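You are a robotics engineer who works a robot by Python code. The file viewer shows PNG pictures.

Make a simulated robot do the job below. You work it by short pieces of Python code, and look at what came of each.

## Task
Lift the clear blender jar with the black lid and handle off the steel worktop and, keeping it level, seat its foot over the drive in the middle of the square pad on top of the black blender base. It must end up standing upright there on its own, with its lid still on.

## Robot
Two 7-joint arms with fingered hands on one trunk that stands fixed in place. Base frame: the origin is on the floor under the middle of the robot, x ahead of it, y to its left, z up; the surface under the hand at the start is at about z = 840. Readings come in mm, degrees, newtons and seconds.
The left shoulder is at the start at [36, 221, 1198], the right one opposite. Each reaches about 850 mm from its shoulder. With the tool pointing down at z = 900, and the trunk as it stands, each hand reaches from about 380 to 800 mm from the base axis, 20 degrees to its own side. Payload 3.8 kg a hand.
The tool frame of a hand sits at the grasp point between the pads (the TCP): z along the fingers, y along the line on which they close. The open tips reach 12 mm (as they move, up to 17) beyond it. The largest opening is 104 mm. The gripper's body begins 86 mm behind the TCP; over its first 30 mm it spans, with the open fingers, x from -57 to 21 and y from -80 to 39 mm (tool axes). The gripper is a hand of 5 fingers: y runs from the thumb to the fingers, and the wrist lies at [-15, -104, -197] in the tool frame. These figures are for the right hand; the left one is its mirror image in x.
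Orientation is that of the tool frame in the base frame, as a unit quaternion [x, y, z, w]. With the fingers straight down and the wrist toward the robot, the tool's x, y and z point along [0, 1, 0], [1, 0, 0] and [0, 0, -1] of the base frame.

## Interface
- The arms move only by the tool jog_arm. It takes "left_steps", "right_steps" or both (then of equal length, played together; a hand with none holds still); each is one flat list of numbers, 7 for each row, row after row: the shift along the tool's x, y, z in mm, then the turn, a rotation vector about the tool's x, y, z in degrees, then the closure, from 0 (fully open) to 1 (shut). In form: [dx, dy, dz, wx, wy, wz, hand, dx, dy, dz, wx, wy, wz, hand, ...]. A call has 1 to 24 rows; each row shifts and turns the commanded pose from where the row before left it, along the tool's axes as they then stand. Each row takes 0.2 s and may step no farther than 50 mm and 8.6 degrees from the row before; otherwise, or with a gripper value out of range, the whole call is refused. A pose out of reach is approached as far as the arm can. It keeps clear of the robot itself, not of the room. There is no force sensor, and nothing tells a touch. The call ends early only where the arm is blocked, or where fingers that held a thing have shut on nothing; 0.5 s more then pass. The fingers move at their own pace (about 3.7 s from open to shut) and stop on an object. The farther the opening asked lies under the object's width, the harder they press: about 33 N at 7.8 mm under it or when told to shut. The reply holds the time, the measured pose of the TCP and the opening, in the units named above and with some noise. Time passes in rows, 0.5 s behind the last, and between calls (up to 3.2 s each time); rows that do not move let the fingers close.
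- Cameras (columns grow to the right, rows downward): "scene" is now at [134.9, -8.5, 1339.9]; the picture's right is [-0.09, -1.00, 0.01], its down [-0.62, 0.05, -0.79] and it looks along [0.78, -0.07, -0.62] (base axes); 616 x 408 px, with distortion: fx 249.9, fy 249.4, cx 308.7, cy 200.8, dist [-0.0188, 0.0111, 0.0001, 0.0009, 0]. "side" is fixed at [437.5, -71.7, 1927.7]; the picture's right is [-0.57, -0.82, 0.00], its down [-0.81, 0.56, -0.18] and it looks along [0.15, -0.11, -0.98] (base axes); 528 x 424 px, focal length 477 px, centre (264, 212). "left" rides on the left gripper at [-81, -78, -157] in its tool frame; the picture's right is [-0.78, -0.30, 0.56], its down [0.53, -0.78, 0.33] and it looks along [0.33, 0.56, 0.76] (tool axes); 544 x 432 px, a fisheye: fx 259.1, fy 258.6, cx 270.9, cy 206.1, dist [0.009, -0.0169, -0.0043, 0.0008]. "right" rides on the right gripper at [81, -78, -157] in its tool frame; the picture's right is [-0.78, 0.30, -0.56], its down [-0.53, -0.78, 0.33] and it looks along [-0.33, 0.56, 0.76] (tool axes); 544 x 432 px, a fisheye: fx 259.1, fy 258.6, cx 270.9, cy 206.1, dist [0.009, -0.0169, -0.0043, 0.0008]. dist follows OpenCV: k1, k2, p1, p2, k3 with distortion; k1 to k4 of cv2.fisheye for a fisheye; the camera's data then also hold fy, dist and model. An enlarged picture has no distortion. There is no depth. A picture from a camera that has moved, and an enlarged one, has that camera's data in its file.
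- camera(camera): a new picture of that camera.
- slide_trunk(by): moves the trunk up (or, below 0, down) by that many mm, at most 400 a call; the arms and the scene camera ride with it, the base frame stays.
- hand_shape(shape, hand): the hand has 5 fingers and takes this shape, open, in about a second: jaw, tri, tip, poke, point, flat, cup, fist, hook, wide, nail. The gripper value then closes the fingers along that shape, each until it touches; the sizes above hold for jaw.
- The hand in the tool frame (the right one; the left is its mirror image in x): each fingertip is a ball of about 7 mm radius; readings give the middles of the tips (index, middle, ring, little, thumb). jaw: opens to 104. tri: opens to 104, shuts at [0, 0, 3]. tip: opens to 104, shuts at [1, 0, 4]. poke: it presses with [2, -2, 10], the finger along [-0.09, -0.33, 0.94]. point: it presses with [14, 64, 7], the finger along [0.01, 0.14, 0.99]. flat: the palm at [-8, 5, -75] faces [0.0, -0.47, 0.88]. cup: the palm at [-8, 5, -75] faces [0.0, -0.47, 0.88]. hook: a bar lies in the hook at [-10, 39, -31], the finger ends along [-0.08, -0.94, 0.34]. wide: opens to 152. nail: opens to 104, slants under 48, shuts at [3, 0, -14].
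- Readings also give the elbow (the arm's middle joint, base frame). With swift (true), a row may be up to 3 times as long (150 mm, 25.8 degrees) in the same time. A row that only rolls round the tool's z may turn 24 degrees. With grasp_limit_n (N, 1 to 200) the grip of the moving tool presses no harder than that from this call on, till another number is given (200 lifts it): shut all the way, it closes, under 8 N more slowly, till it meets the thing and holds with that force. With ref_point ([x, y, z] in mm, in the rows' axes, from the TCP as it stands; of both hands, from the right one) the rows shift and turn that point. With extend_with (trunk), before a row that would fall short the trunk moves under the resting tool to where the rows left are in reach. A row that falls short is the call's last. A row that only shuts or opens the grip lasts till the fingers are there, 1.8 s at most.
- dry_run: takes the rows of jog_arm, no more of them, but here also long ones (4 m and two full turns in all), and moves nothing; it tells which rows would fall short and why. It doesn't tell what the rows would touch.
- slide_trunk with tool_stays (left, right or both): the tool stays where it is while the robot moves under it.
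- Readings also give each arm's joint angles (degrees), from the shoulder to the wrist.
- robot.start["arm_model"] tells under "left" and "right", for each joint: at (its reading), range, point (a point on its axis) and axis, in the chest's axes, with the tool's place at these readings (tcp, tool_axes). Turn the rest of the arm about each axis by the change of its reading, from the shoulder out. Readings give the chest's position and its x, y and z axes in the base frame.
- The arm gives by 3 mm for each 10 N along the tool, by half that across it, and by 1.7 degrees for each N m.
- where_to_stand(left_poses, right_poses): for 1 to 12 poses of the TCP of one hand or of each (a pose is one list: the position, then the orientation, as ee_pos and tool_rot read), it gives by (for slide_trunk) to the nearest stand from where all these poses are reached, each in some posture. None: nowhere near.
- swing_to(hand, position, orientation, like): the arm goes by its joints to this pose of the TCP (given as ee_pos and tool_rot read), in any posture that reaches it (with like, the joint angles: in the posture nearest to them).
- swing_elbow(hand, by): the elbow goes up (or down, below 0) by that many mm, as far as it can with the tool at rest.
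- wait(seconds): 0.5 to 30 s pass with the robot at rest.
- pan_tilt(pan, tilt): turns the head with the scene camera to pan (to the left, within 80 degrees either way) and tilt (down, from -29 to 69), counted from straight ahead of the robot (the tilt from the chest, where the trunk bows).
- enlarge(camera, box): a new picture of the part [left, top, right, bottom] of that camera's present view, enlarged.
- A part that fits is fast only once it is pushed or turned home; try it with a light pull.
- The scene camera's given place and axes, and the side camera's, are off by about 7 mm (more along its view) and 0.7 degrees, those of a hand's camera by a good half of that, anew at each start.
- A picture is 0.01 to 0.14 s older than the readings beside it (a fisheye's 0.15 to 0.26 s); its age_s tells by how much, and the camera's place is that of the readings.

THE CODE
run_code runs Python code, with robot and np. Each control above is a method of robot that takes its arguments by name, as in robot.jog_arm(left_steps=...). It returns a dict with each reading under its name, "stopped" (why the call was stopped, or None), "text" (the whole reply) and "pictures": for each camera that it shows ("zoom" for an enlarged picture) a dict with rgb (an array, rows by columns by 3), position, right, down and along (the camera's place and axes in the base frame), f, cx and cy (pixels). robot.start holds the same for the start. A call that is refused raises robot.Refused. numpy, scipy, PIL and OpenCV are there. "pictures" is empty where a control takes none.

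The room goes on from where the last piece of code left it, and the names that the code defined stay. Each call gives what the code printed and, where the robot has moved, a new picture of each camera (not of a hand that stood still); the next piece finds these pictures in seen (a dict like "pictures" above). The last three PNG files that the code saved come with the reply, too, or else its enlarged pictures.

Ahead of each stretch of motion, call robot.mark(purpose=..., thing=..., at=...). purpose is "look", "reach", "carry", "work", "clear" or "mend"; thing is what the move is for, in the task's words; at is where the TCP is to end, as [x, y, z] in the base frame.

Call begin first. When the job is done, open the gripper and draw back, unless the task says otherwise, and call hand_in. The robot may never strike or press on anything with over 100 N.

Request:
begin()

```text
The code runs in /workdir/runs/start0.
clock: 0.0
left_ee_pos: [587.2, 1.7, 1177.7]
left_tool_rot: [0.707, 0.707, 0.0, 0.0]
left_grip_width: 103.5
left_shape: jaw
left_fingertips: [[-5.0, 57.7, 2.4], [10.8, 58.5, 3.7], [27.7, 60.1, 0.5], [42.8, 56.3, -18.7], [0.6, -58.7, 2.0]]
left_joint angles: [85.6, 4.6, -43.5, 77.2, 32.5, -106.7, 42.8]
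left_elbow: [327.3, 221.2, 1172.3]
right_ee_pos: [429.9, -357.3, 1155.1]
right_tool_rot: [0.707, 0.707, 0.001, 0.0]
right_grip_width: 103.7
right_shape: jaw
right_fingertips: [[6.8, 58.0, 2.6], [-10.5, 59.2, 4.2], [-27.2, 58.9, 0.5], [-42.9, 57.5, -18.6], [-0.3, -58.3, 3.0]]
right_joint angles: [28.3, 107.2, -3.0, 120.3, 96.4, -66.9, 30.8]
right_elbow: [31.4, -499.7, 1288.4]
trunk travel left (down, up): [-273.0, 184.0]
chest position: [-2.5, -0.2, 1200.9]
chest axes: [[0.9959, 0.0002, -0.09], [-0.0002, 1.0, 0.0001], [0.09, -0.0001, 0.9959]]
head pan, tilt: [-5.0, 32.9]
at 0 s; pictures: scene, right, left, side
```

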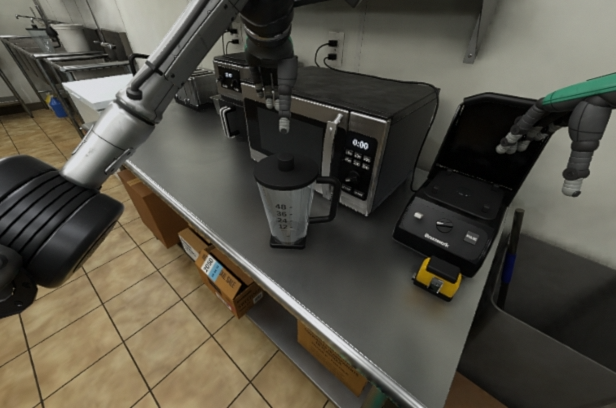

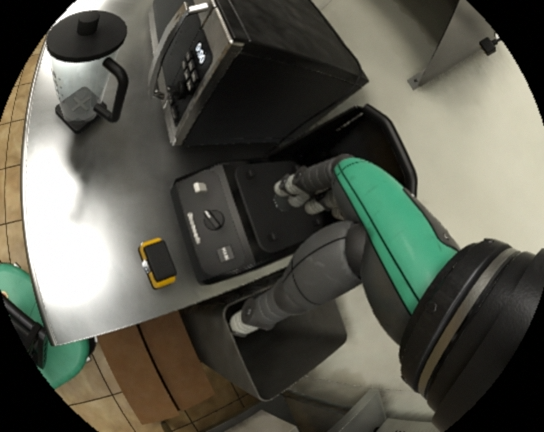

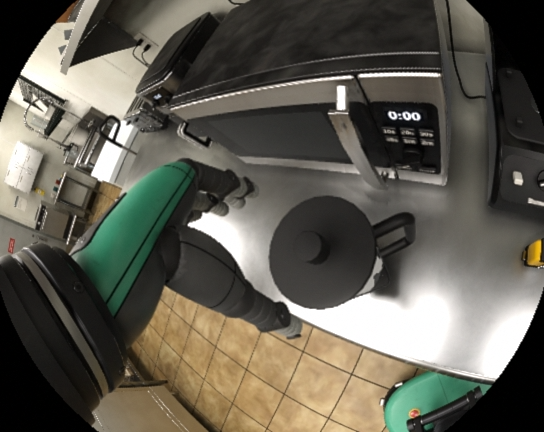

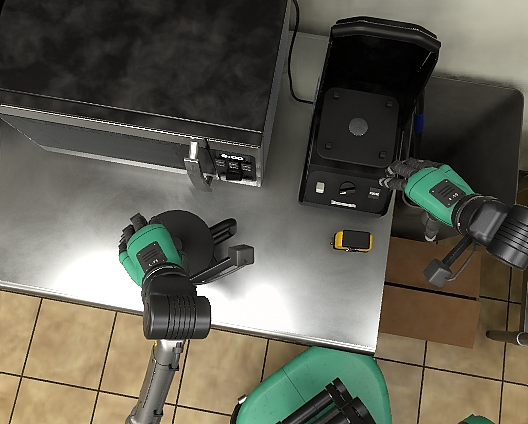

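```python
from PIL import Image
import cv2, pickle
S=robot.start
print(S.keys())
for k,p in S['pictures'].items():
    print(k,{a:b for a,b in p.items() if a!='rgb'})
print(S['arm_model'])
z1=robot.enlarge(camera='scene',box=[230,135,360,265])['pictures']['zoom']
z2=robot.enlarge(camera='scene',box=[380,80,560,310])['pictures']['zoom']
z3=robot.enlarge(camera='side',box=[280,10,460,230])['pictures']['zoom']
for z in (z1,z2,z3): print(z['rgb'].shape,{a:b for a,b in z.items() if a!='rgb'})
```

```text
dict_keys(['stopped', 'text', 'clock', 'left_ee_pos', 'left_tool_rot', 'left_grip_width', 'left_shape', 'left_fingertips', 'left_joint angles', 'left_elbow', 'right_ee_pos', 'right_tool_rot', 'right_grip_width', 'right_shape', 'right_fingertips', 'right_joint angles', 'right_elbow', 'trunk travel left (down, up)', 'chest position', 'chest axes', 'head pan, tilt', 'pictures', 'arm_model'])
scene {'position': array([ 134.9,   -8.5, 1339.9]), 'right': array([-0.0873, -0.9962,  0.0078]), 'down': array([-0.6151,  0.0477, -0.787 ]), 'along': array([ 0.7836, -0.0735, -0.6169]), 'f': 249.9, 'cx': 308.7, 'cy': 200.8, 'fy': 249.4, 'dist': array([-0.0188,  0.0111,  0.0001,  0.0009,  0.    ]), 'model': 'radial', 'age_s': 0.116}
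right {'position': array([ 352.3, -275. , 1314.6]), 'right': array([ 0.295 , -0.7768,  0.5563]), 'down': array([-0.7768, -0.534 , -0.3338]), 'along': array([ 0.5564, -0.3336, -0.761 ]), 'f': 259.1, 'cx': 270.9, 'cy': 206.1, 'fy': 258.6, 'dist': array([ 0.009 , -0.0169, -0.0043,  0.0008]), 'model': 'fisheye', 'age_s': 0.203}
left {'position': array([ 508.3,  -78.1, 1336.4]), 'right': array([-0.2959, -0.7771, -0.5555]), 'down': array([-0.7773,  0.5339, -0.3327]), 'along': array([ 0.5551,  0.3333, -0.762 ]), 'f': 259.1, 'cx': 270.9, 'cy': 206.1, 'fy': 258.6, 'dist': array([ 0.009 , -0.0169, -0.0043,  0.0008]), 'model': 'fisheye', 'age_s': 0.187}
side {'position': array([ 437.5,  -71.7, 1927.7]), 'right': array([-0.5699, -0.8217,  0.    ]), 'down': array([-0.8076,  0.5601, -0.1846]), 'along': array([ 0.1517, -0.1052, -0.9828]), 'f': 476.9, 'cx': 264.0, 'cy': 212.0, 'age_s': 0.095}
{'left': {'at': [85.63, 4.57, -43.46, 77.18, 32.54, -106.72, 42.82], 'range': [[-66.0, 170.0], [-23.0, 147.0], [-147.0, 147.0], [2.0, 144.0], [-164.0, 164.0], [-115.0, 115.0], [-172.0, 172.0]], 'point': [[39.7, 152.2, 0.2], [39.7, 221.2, 0.2], [126.8, 228.2, -6.4], [333.2, 224.2, -0.6], [395.6, 162.7, 64.3], [468.6, 17.6, 217.1], [505.6, 17.6, 176.3]], 'axis': [[0.0, -1.0, 0.0001], [0.0761, 0.0001, 0.9971], [-0.9939, -0.0797, 0.0758], [0.0054, -0.7236, -0.6902], [-0.3277, 0.6508, -0.6849], [-0.5037, -0.7336, -0.4561], [-0.6712, 0.0, 0.7412]], 'slides': [False, False, False, False, False, False, False], 'tcp': [590.4, 2.6, 30.0], 'tool_axes': [[-0.0002, 1.0, -0.0002], [0.9959, 0.0002, 0.09], [0.09, -0.0001, -0.9959]]}, 'right': {'at': [28.34, 107.22, -3.0, 120.29, 96.39, -66.86, 30.78], 'range': [[-66.0, 170.0], [-23.0, 147.0], [-147.0, 147.0], [2.0, 144.0], [-164.0, 164.0], [-115.0, 115.0], [-172.0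, 172.0]], 'point': [[39.7, -151.9, 0.3], [39.7, -221.0, 0.3], [27.4, -304.6, 23.1], [25.4, -500.3, 89.1], [124.5, -475.8, 127.4], [314.1, -371.3, 180.9], [351.1, -371.4, 140.2]], 'axis': [[0.0, -1.0, 0.0001], [-0.8801, 0.0, -0.4748], [-0.1406, -0.9551, 0.2607], [-0.4069, 0.2958, 0.8643], [0.8503, 0.4684, 0.24], [0.3771, -0.8603, 0.3432], [0.6718, -0.0011, -0.7407]], 'slides': [False, False, False, False, False, False, False], 'tcp': [436.0, -356.5, -6.1], 'tool_axes': [[0.0023, 1.0, 0.0006], [0.9959, -0.0023, 0.0907], [0.0907, 0.0004, -0.9959]]}}
(411, 616, 3) {'position': array([ 134.9,   -8.5, 1339.9]), 'right': array([-0.0873, -0.9962,  0.0078]), 'down': array([-0.6151,  0.0477, -0.787 ]), 'along': array([ 0.7836, -0.0735, -0.6169]), 'f': 785.4, 'cx': 351.3, 'cy': 207.8, 'age_s': 0.116}
(411, 616, 3) {'position': array([ 134.9,   -8.5, 1339.9]), 'right': array([-0.0873, -0.9962,  0.0078]), 'down': array([-0.6151,  0.0477, -0.787 ]), 'along': array([ 0.7836, -0.0735, -0.6169]), 'f': 442.4, 'cx': 58.7, 'cy': 215.7, 'age_s': 0.116}
(424, 528, 3) {'position': array([ 437.5,  -71.7, 1927.7]), 'right': array([-0.5699, -0.8217,  0.    ]), 'down': array([-0.8076,  0.5601, -0.1846]), 'along': array([ 0.1517, -0.1052, -0.9828]), 'f': 919.2, 'cx': 59.7, 'cy': 389.3, 'age_s': 0.095}
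at 0 s; pictures: 002_zoom.png, 003_zoom.png, 004_zoom.png
```

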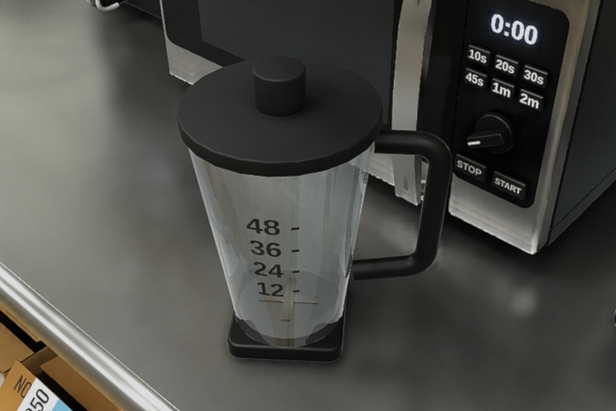

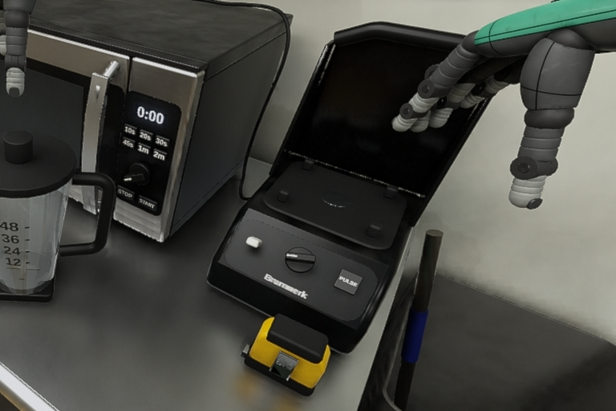

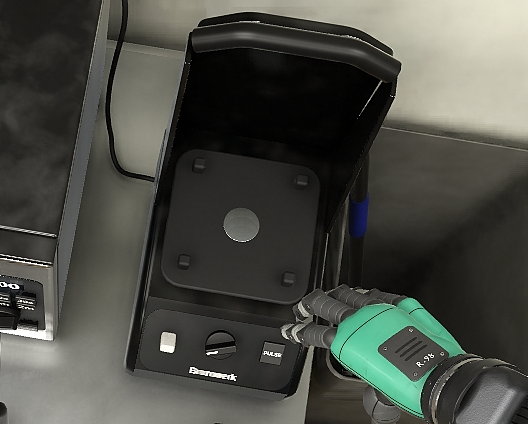

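```python
def gam(rgb,g=0.5):
    return (255*(rgb/255.0)**g).astype(np.uint8)
def save(p,name,g=0.55,s=2):
    im=gam(p['rgb'],g)
    im=cv2.resize(im,None,fx=s,fy=s,interpolation=cv2.INTER_CUBIC)
    Image.fromarray(im).save(name)
def zoom(cam,box): return robot.enlarge(camera=cam,box=box)['pictures']['zoom']
zs_pad=zoom('side',[305,75,410,180])
zc_pad=zoom('scene',[405,155,525,235])
zr_pad=zoom('right',[160,90,430,300])
save(zs_pad,'a.png');save(zc_pad,'b.png');save(zr_pad,'c.png')
for z in (zs_pad,zc_pad,zr_pad): print(z['rgb'].shape,{a:b for a,b in z.items() if a!='rgb'})
```

```text
(424, 528, 3) {'position': array([ 437.5,  -71.7, 1927.7]), 'right': array([-0.5699, -0.8217,  0.    ]), 'down': array([-0.8076,  0.5601, -0.1846]), 'along': array([ 0.1517, -0.1052, -0.9828]), 'f': 1925.9, 'cx': -113.6, 'cy': 553.2, 'age_s': 0.095}
(411, 616, 3) {'position': array([ 134.9,   -8.5, 1339.9]), 'right': array([-0.0873, -0.9962,  0.0078]), 'down': array([-0.6151,  0.0477, -0.787 ]), 'along': array([ 0.7836, -0.0735, -0.6169]), 'f': 1271.1, 'cx': -490.7, 'cy': 235.1, 'age_s': 0.116}
(544, 544, 3) {'position': array([ 352.3, -275. , 1314.6]), 'right': array([ 0.295 , -0.7768,  0.5563]), 'down': array([-0.7768, -0.534 , -0.3338]), 'along': array([ 0.5564, -0.3336, -0.761 ]), 'f': 431.2, 'cx': 212.0, 'cy': 298.1, 'age_s': 0.203}
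at 0 s; pictures: a.png, b.png, c.png
```

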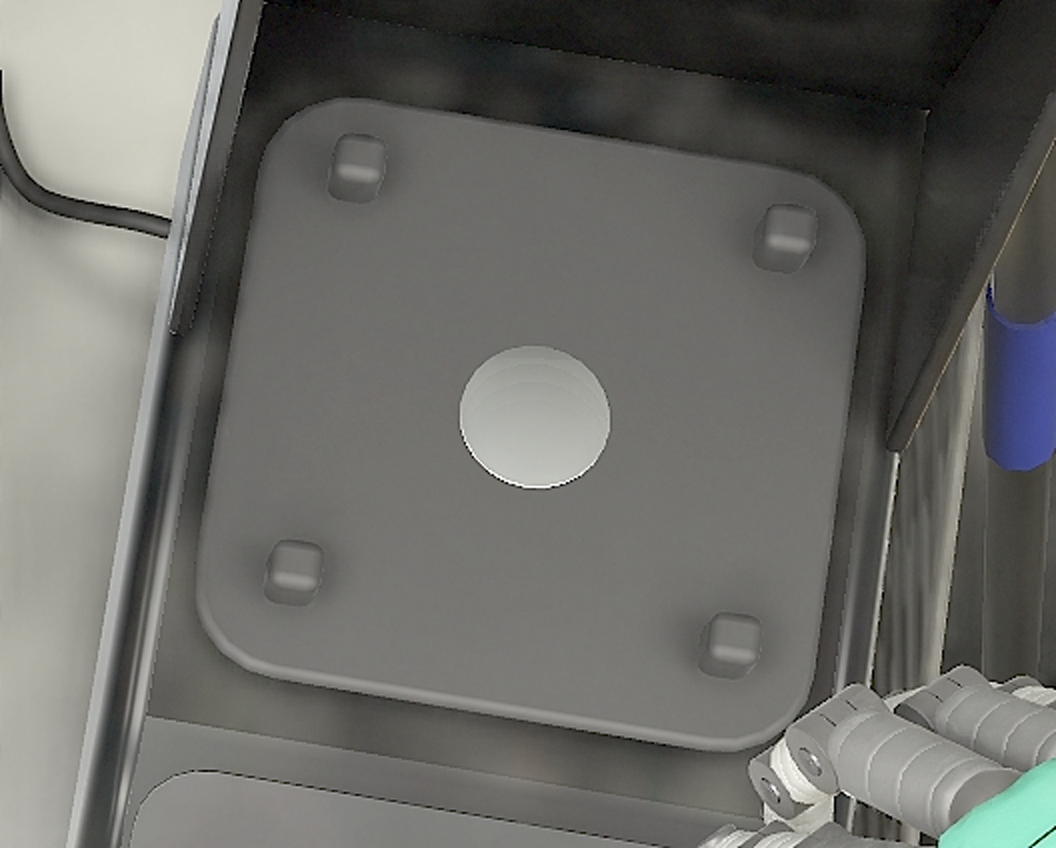

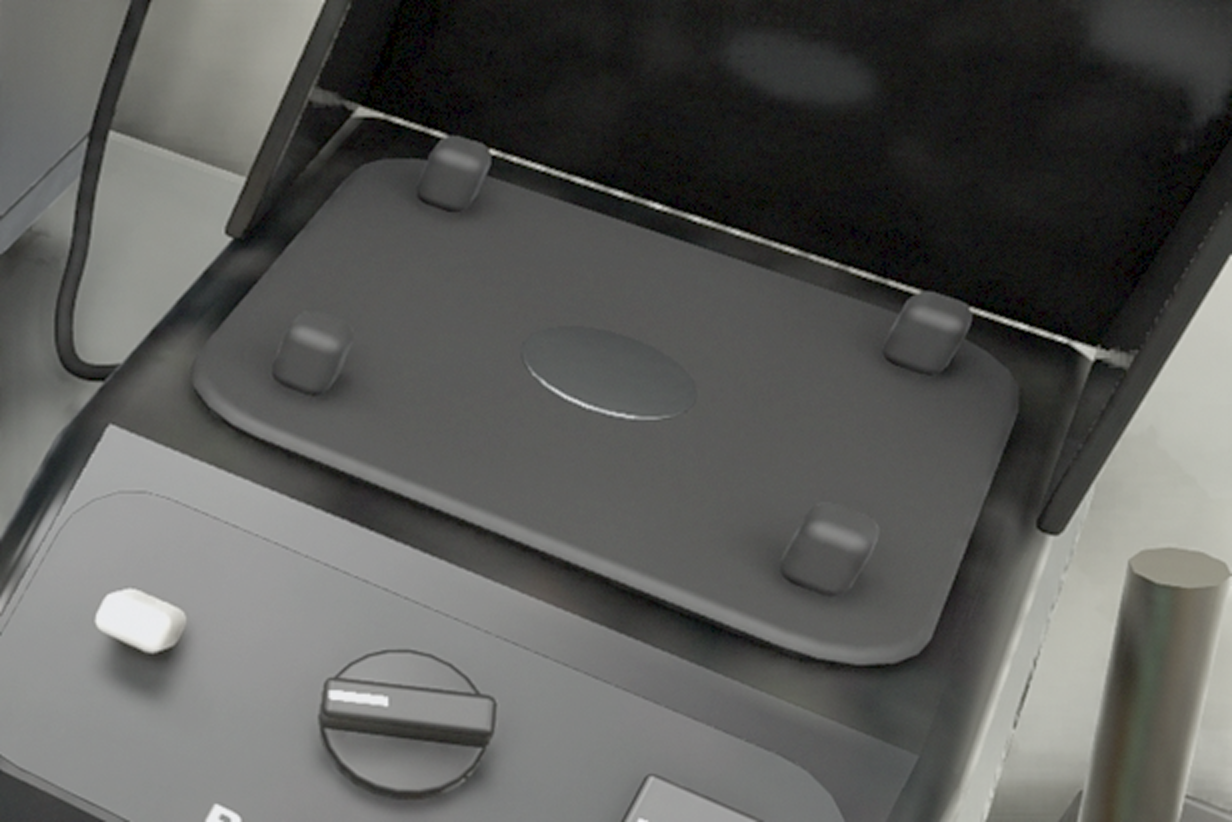

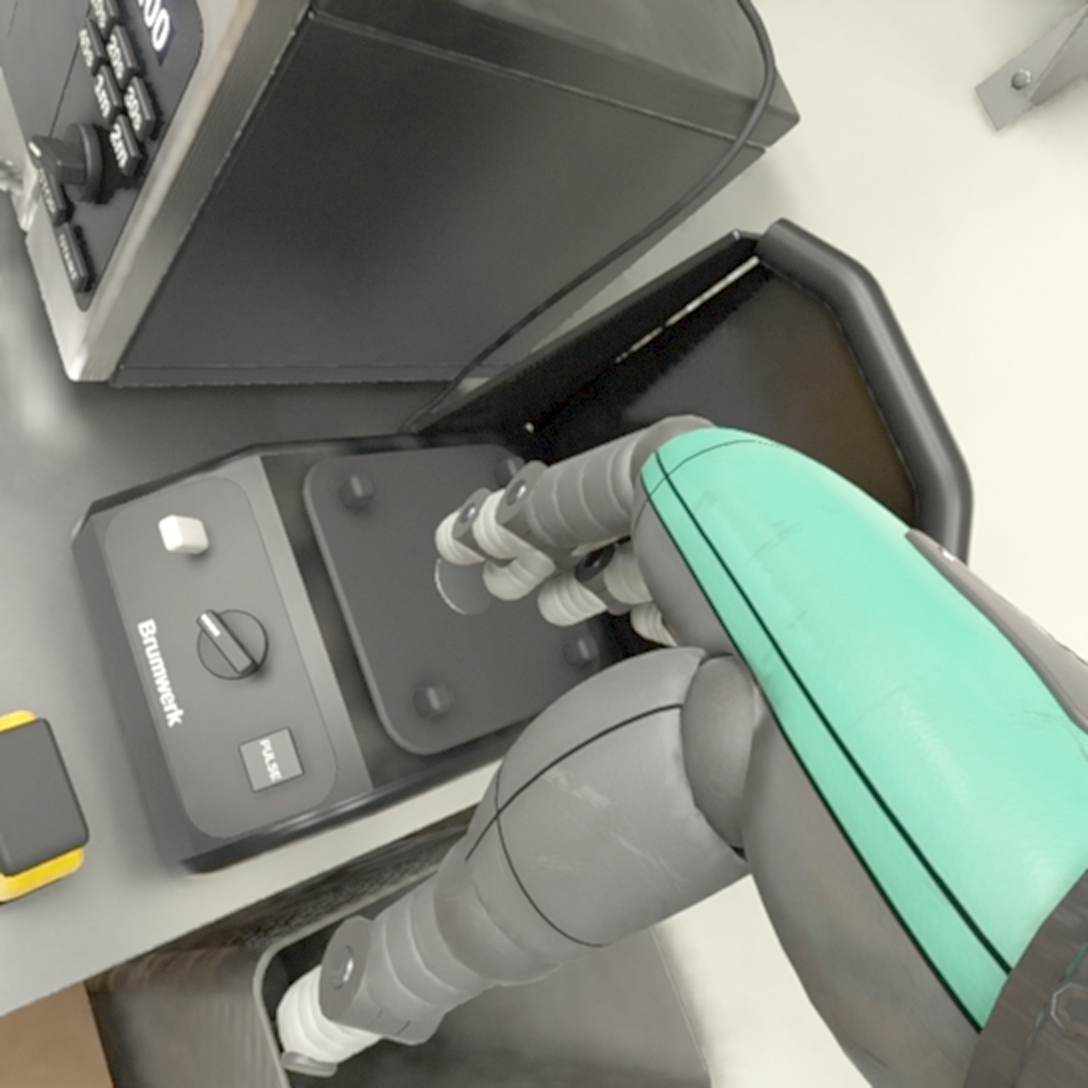

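```python
zc_jar=zoom('scene',[245,148,345,255])
zr_jar=zoom('right',[35,5,145,140])
zl_jar=zoom('left',[255,175,425,325])
save(zc_jar,'a.png');save(zr_jar,'b.png');save(zl_jar,'c.png')
for z in (zc_jar,zr_jar,zl_jar): print(z['rgb'].shape,{a:b for a,b in z.items() if a!='rgb'})
```

```text
(411, 616, 3) {'position': array([ 134.9,   -8.5, 1339.9]), 'right': array([-0.0873, -0.9962,  0.0078]), 'down': array([-0.6151,  0.0477, -0.787 ]), 'along': array([ 0.7836, -0.0735, -0.6169]), 'f': 955.0, 'cx': 360.5, 'cy': 202.6, 'age_s': 0.116}
(544, 544, 3) {'position': array([ 352.3, -275. , 1314.6]), 'right': array([ 0.295 , -0.7768,  0.5563]), 'down': array([-0.7768, -0.534 , -0.3338]), 'along': array([ 0.5564, -0.3336, -0.761 ]), 'f': 292.5, 'cx': 627.0, 'cy': 627.0, 'age_s': 0.203}
(544, 544, 3) {'position': array([ 508.3,  -78.1, 1336.4]), 'right': array([-0.2959, -0.7771, -0.5555]), 'down': array([-0.7773,  0.5339, -0.3327]), 'along': array([ 0.5551,  0.3333, -0.762 ]), 'f': 674.8, 'cx': 44.3, 'cy': 125.1, 'age_s': 0.187}
at 0 s; pictures: a.png, b.png, c.png
```

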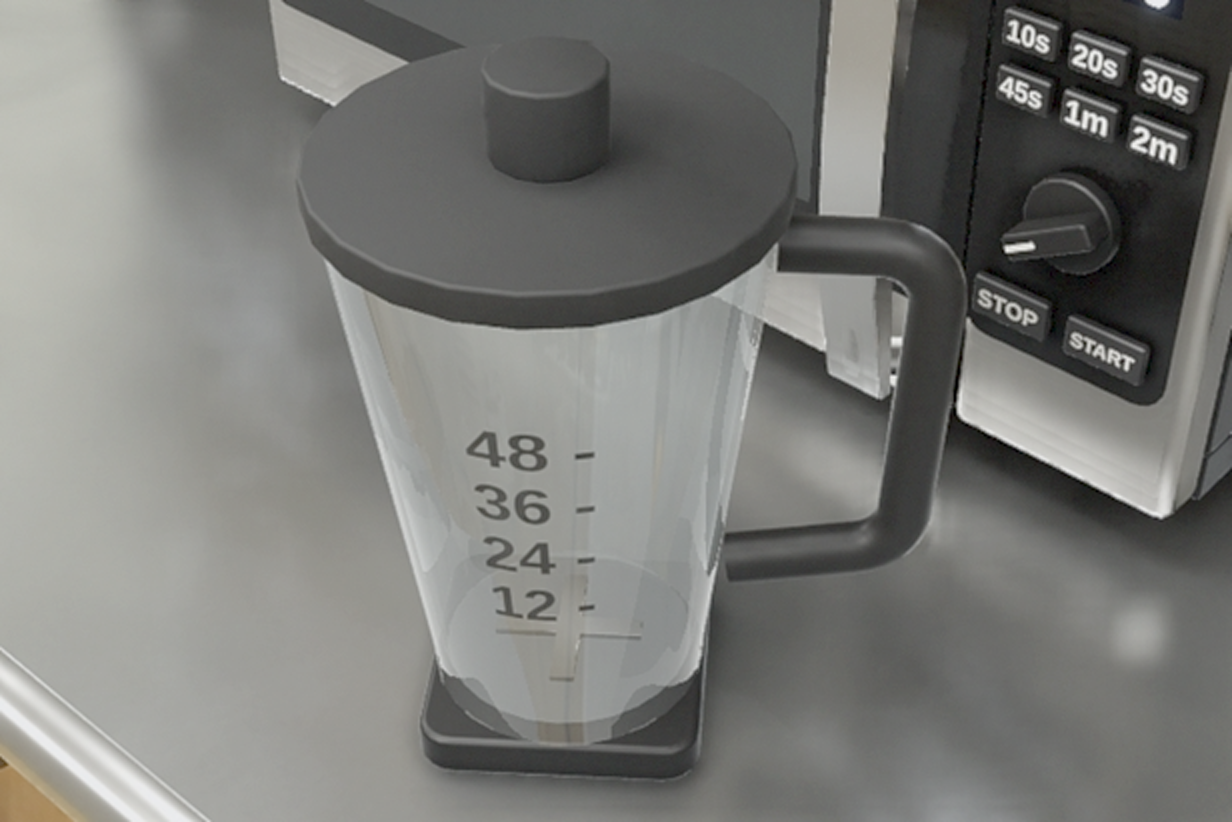

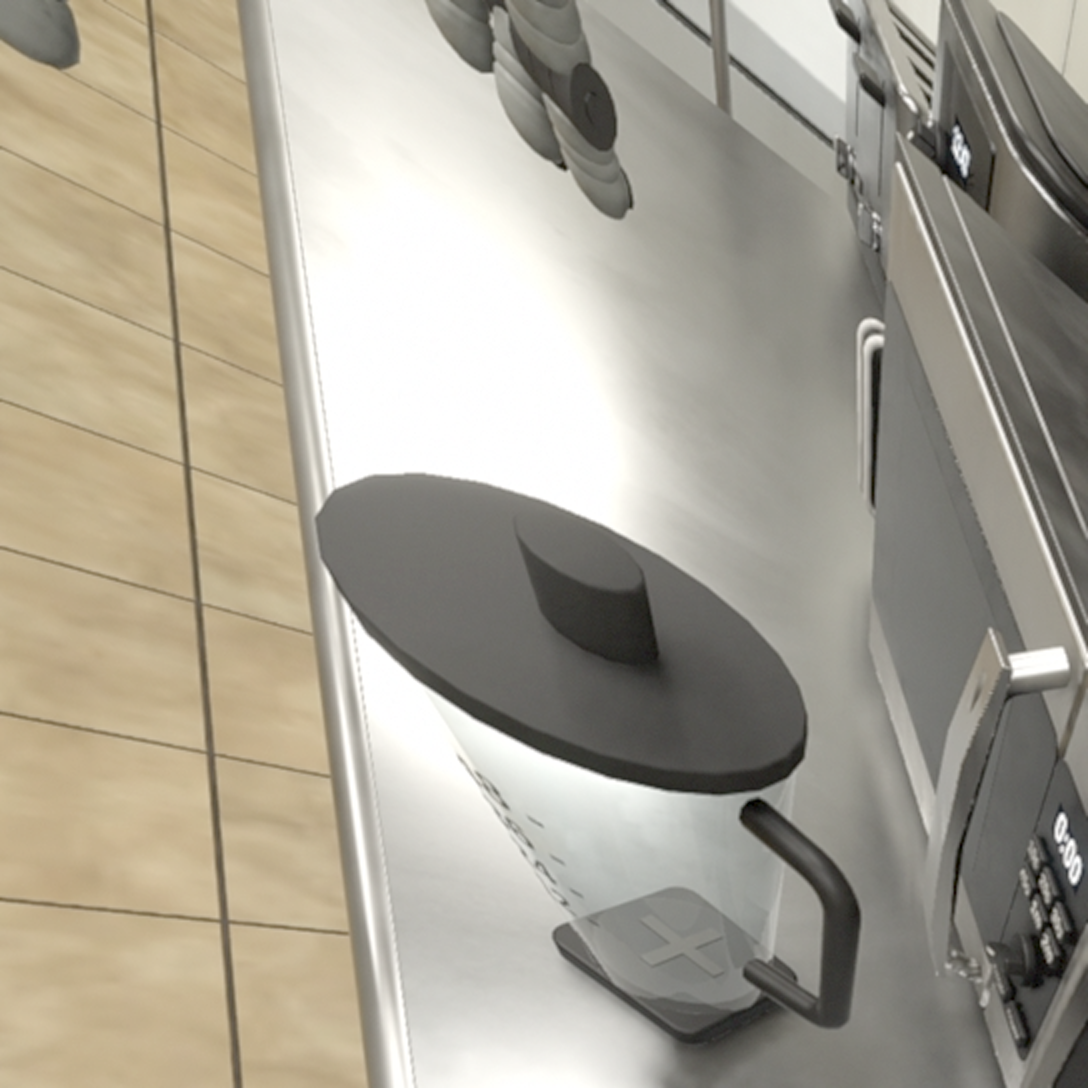

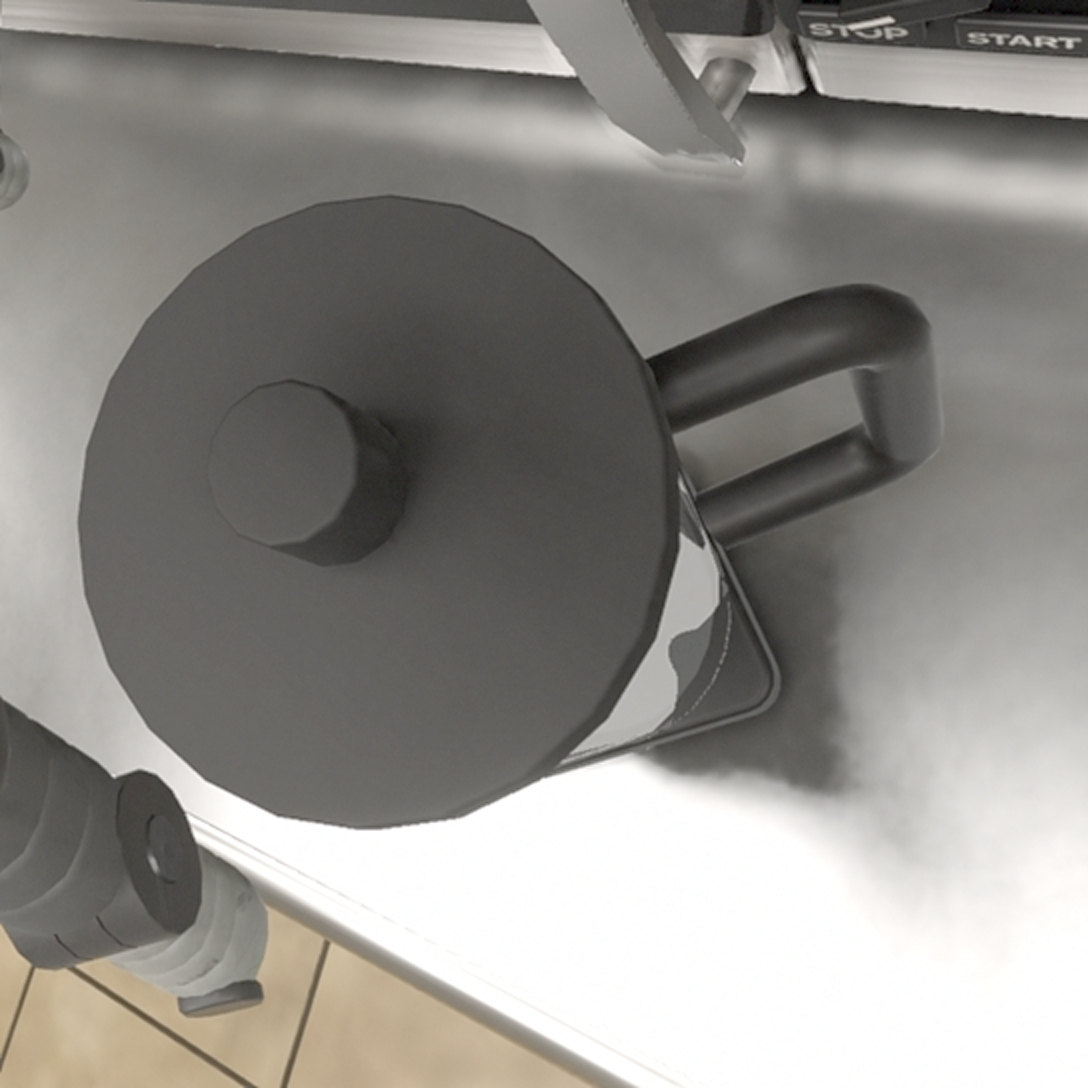

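```python
from scipy.spatial.transform import Rotation as Rot
from scipy.optimize import least_squares
np.set_printoptions(precision=1,suppress=True,linewidth=160)
def camR(p): 
    M=np.array([p['right'],p['down'],p['along']]).T
    U,_,Vt=np.linalg.svd(M); return U@Vt
def Kof(p): return np.array([[p['f'],0,p['cx']],[0,p.get('fy',p['f']),p['cy']],[0,0,1.]])
def ray(p,u,v):
    m=p.get('model')
    pt=np.array([[[u,v]]],float)
    if m=='fisheye': x,y=cv2.fisheye.undistortPoints(pt,Kof(p),np.array(p['dist']))[0,0]
    elif m=='radial': x,y=cv2.undistortPoints(pt,Kof(p),np.array(p['dist']))[0,0]
    else: x,y=(u-p['cx'])/p['f'],(v-p['cy'])/p['f']
    d=camR(p)@np.array([x,y,1.]); return np.array(p['position'],float),d/np.linalg.norm(d)
def proj(p,X):
    X=np.atleast_2d(np.array(X,float)); c=(X-p['position'])@camR(p)
    m=p.get('model')
    if m=='fisheye':
        r=np.hypot(c[:,0],c[:,1]); th=np.arctan2(r,c[:,2]); k=p['dist']
        td=th*(1+k[0]*th**2+k[1]*th**4+k[2]*th**6+k[3]*th**8)
        return np.c_[p['f']*td*c[:,0]/r+p['cx'],p['fy']*td*c[:,1]/r+p['cy']]
    if m=='radial':
        return cv2.projectPoints(c,np.zeros(3),np.zeros(3),Kof(p),np.array(p['dist']))[0][:,0]
    return np.c_[p['f']*c[:,0]/c[:,2]+p['cx'],p['f']*c[:,1]/c[:,2]+p['cy']]
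def tri(obs,s=2):
    A=np.zeros((3,3));b=np.zeros(3);rs=[]
    for p,u,v in obs:
        o,d=ray(p,u/s,v/s);M=np.eye(3)-np.outer(d,d);A+=M;b+=M@o;rs.append((o,M))
    X=np.linalg.solve(A,b); return X,np.array([np.linalg.norm(M@(X-o)) for o,M in rs])
def onz(p,u,v,z,s=2):
    o,d=ray(p,u/s,v/s); return o+d*(z-o[2])/d[2]
feat={
'drive':[(zs_pad,535,417),(zc_pad,609,372)],
'postFL':[(zs_pad,297,561),(zc_pad,319,328),(zr_pad,361,485)],
'postFR':[(zs_pad,735,634),(zc_pad,841,524),(zr_pad,436,698)],
'postBL':[(zs_pad,360,155),(zc_pad,462,150),(zr_pad,513,467)],
'postBR':[(zs_pad,790,225),(zc_pad,938,308),(zr_pad,585,650)],
'pulse_TL':[(zc_pad,650,775),(zr_pad,288,728)],
'knobtop':[(zc_jar,545,66),(zr_jar,580,552),(zl_jar,284,463)],
'knobbot':[(zc_jar,549,148),(zr_jar,599,624),(zl_jar,335,488)],
'start':[(zc_jar,1102,349),(zr_pad,70,258),(zl_jar,1025,40)],
}
for k,o in feat.items(): print(k,*tri(o))
```

```text
drive [ 619.5 -449.5  967.2] [6.5 6.5]
postFL [ 620.5 -366.3  988.2] [4.1 8.1 4.6]
postFR [ 541.7 -446.9  985.4] [3.6 9.1 5.7]
postBL [ 699.5 -445.1  987.7] [4.7 9.6 5.1]
postBR [ 621.2 -526.7  984.9] [4.3 9.6 5.4]
pulse_TL [ 505.5 -398.5  947.2] [7.5 7.5]
knobtop [ 615.7    1.3 1086.1] [4.7 1.3 5.7]
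knobbot [ 616.     1.6 1060.4] [5.  0.7 5.6]
start [ 680.4 -190.4  931.3] [8.  2.6 5.8]
at 0 s; pictures: none, as the robot has not moved
```

```python
zs_hood=zoom('side',[315,10,455,120])
zc_hood=zoom('scene',[440,85,600,205])
zs_ctl=zoom('side',[300,150,450,260])
save(zs_hood,'a.png',0.45);save(zc_hood,'b.png',0.45);save(zs_ctl,'c.png')
```

```text
at 0 s; pictures: a.png, b.png, c.png
```

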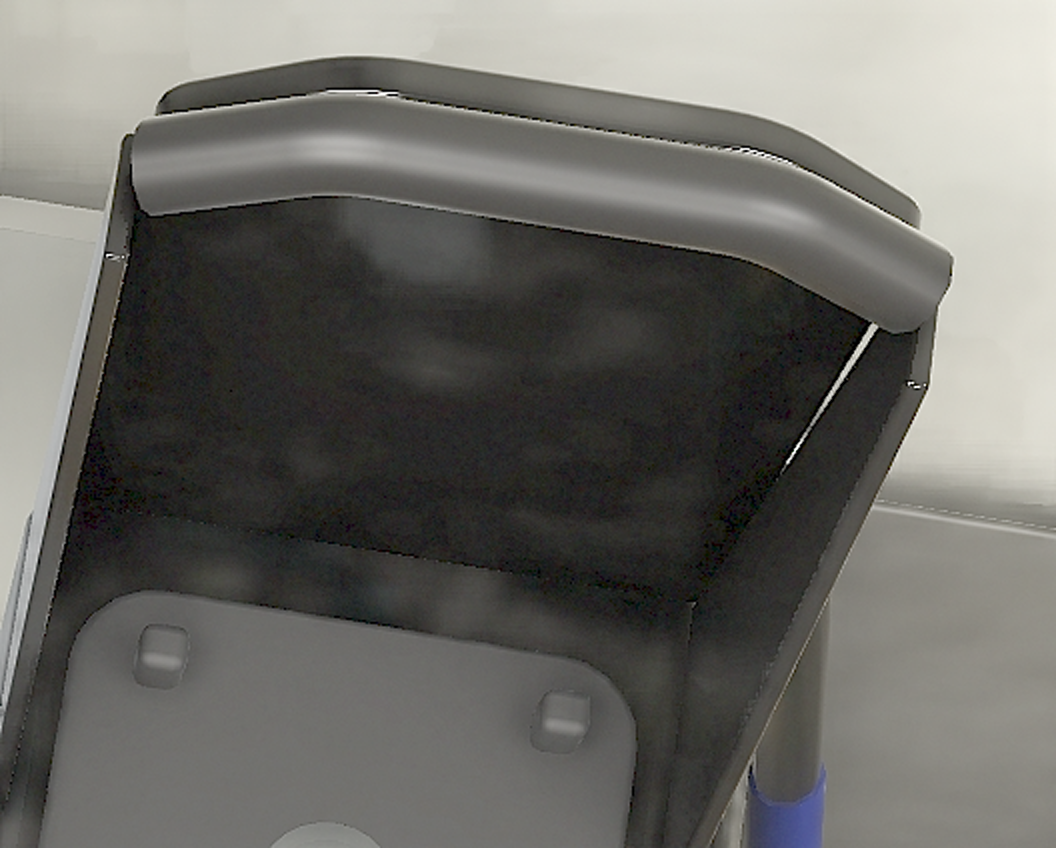

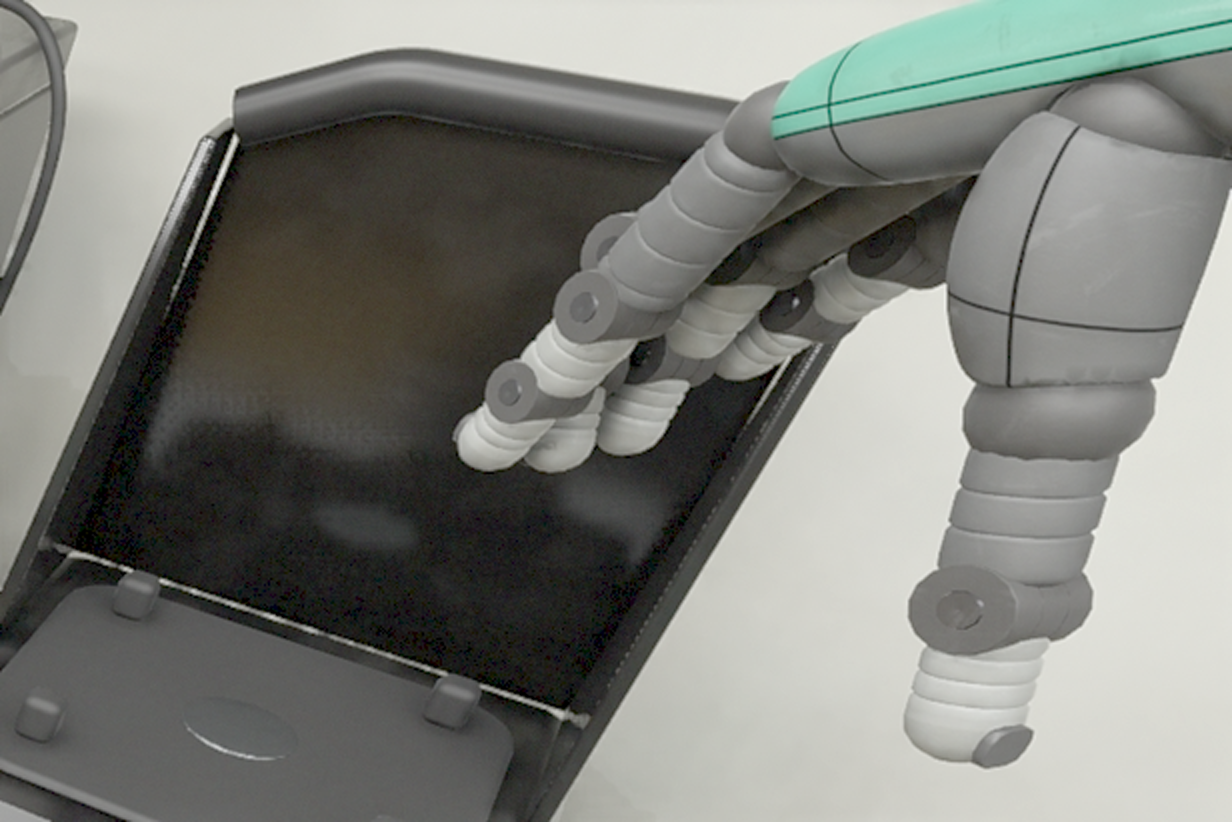

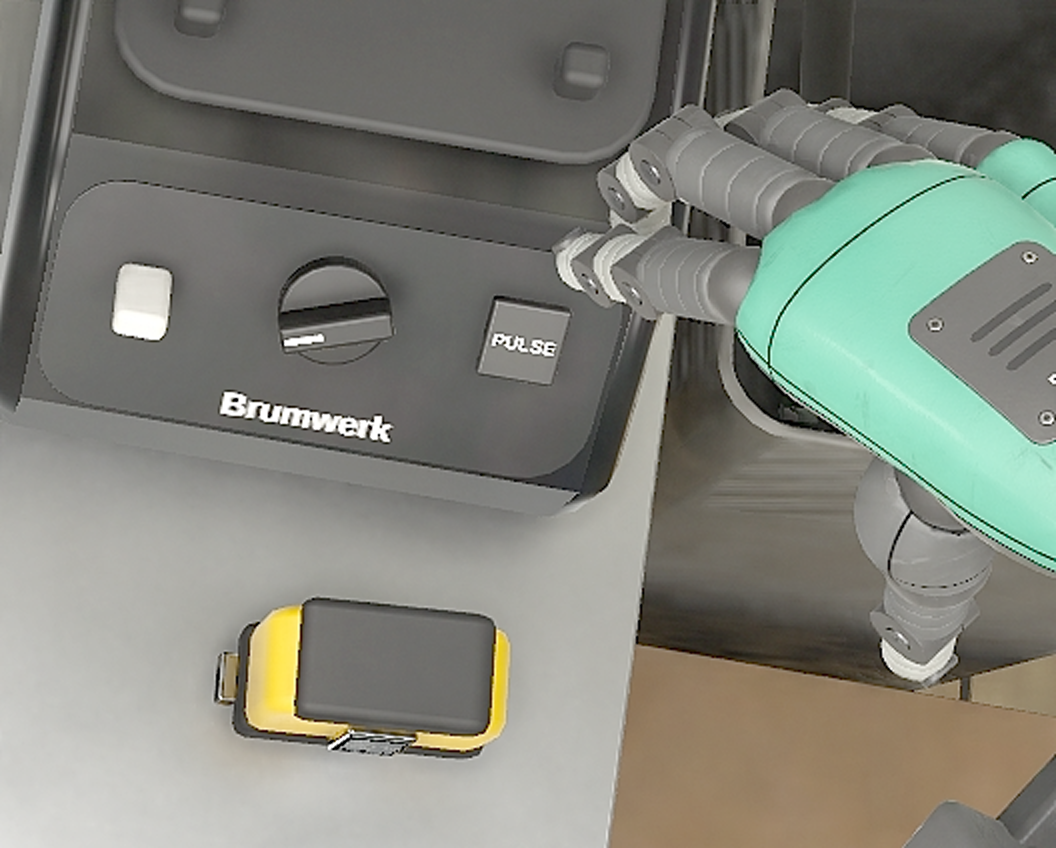

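```python
zc_ctl=zoom('scene',[385,200,505,305])
zs_mw=zoom('side',[110,130,280,290])
zl_mw=zoom('left',[320,60,460,200])
save(zc_ctl,'a.png');save(zs_mw,'b.png');save(zl_mw,'c.png')
```

```text
at 0 s; pictures: a.png, b.png, c.png
```

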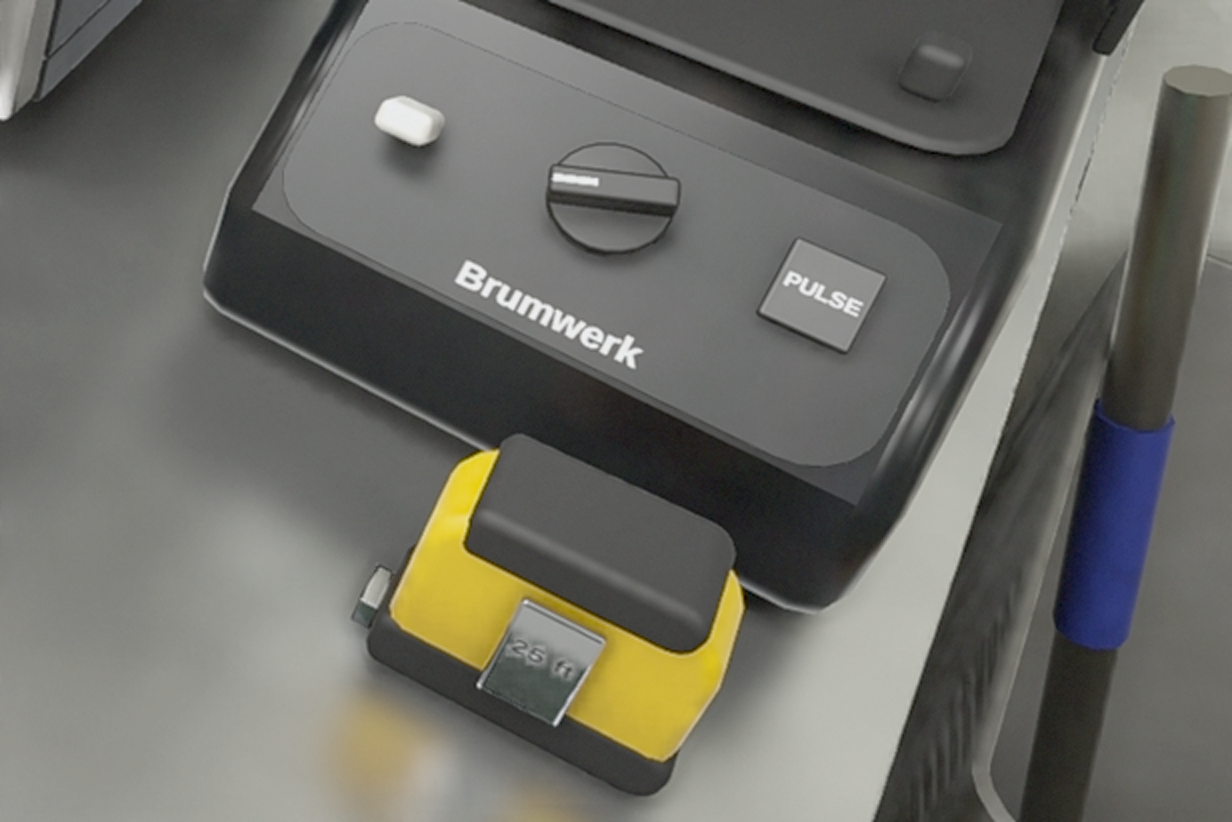

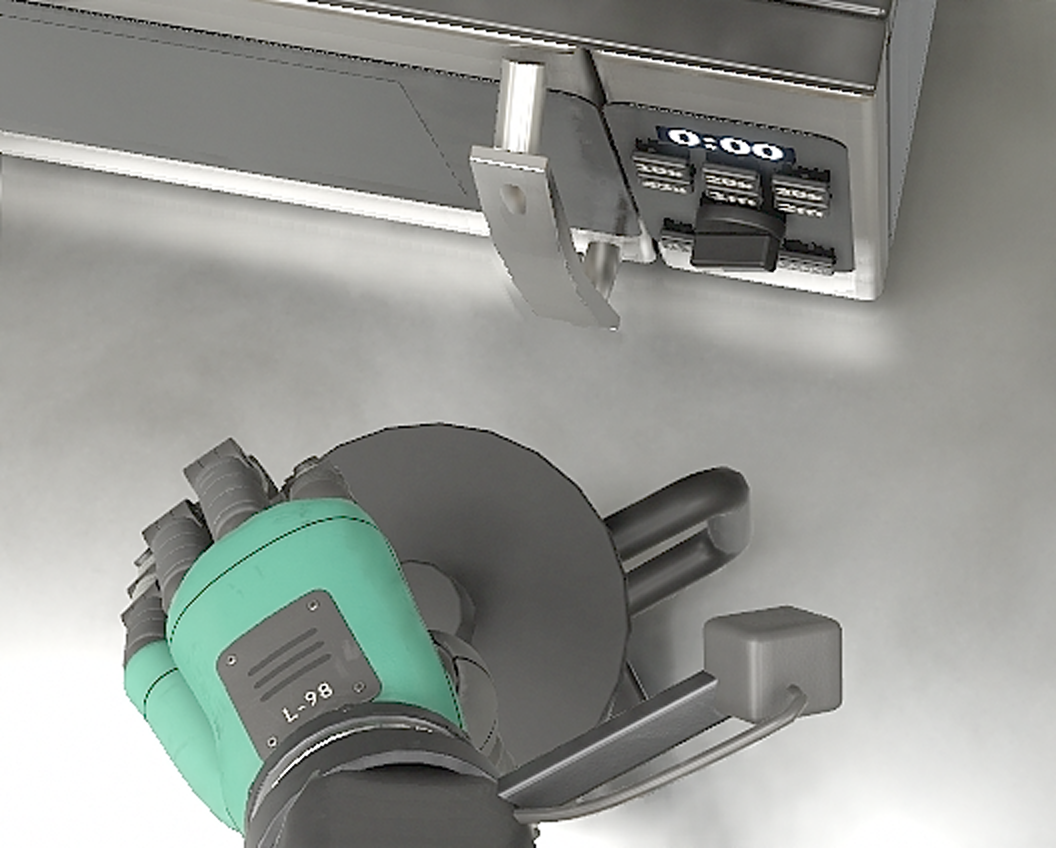

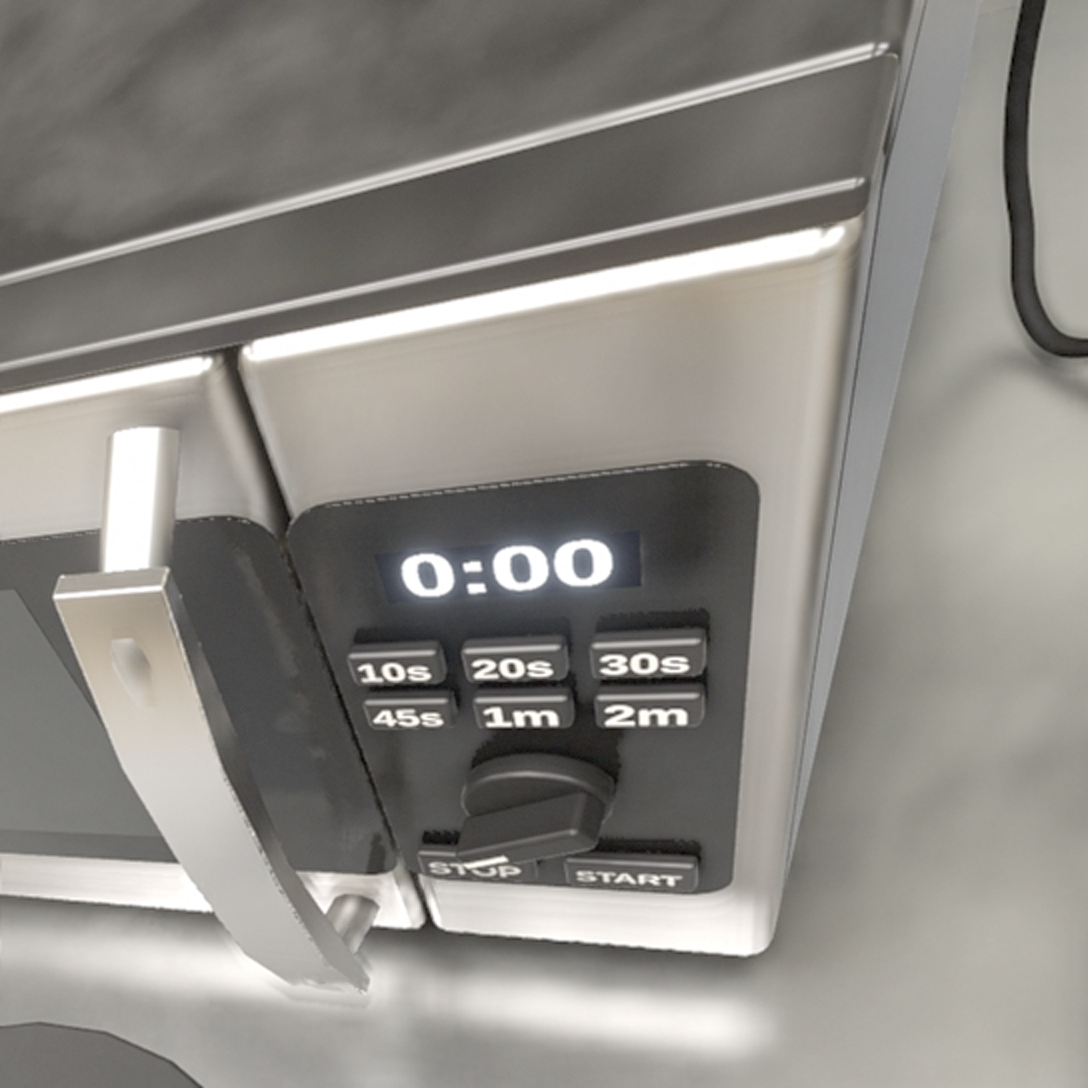

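```python
zc_mw=zoom('scene',[245,80,400,220])
zl_bl=zoom('left',[480,60,544,280])
zr_mw=zoom('right',[140,0,260,150])
save(zc_mw,'a.png');save(zl_bl,'b.png');save(zr_mw,'c.png')
```

```text
at 0 s; pictures: a.png, b.png, c.png
```

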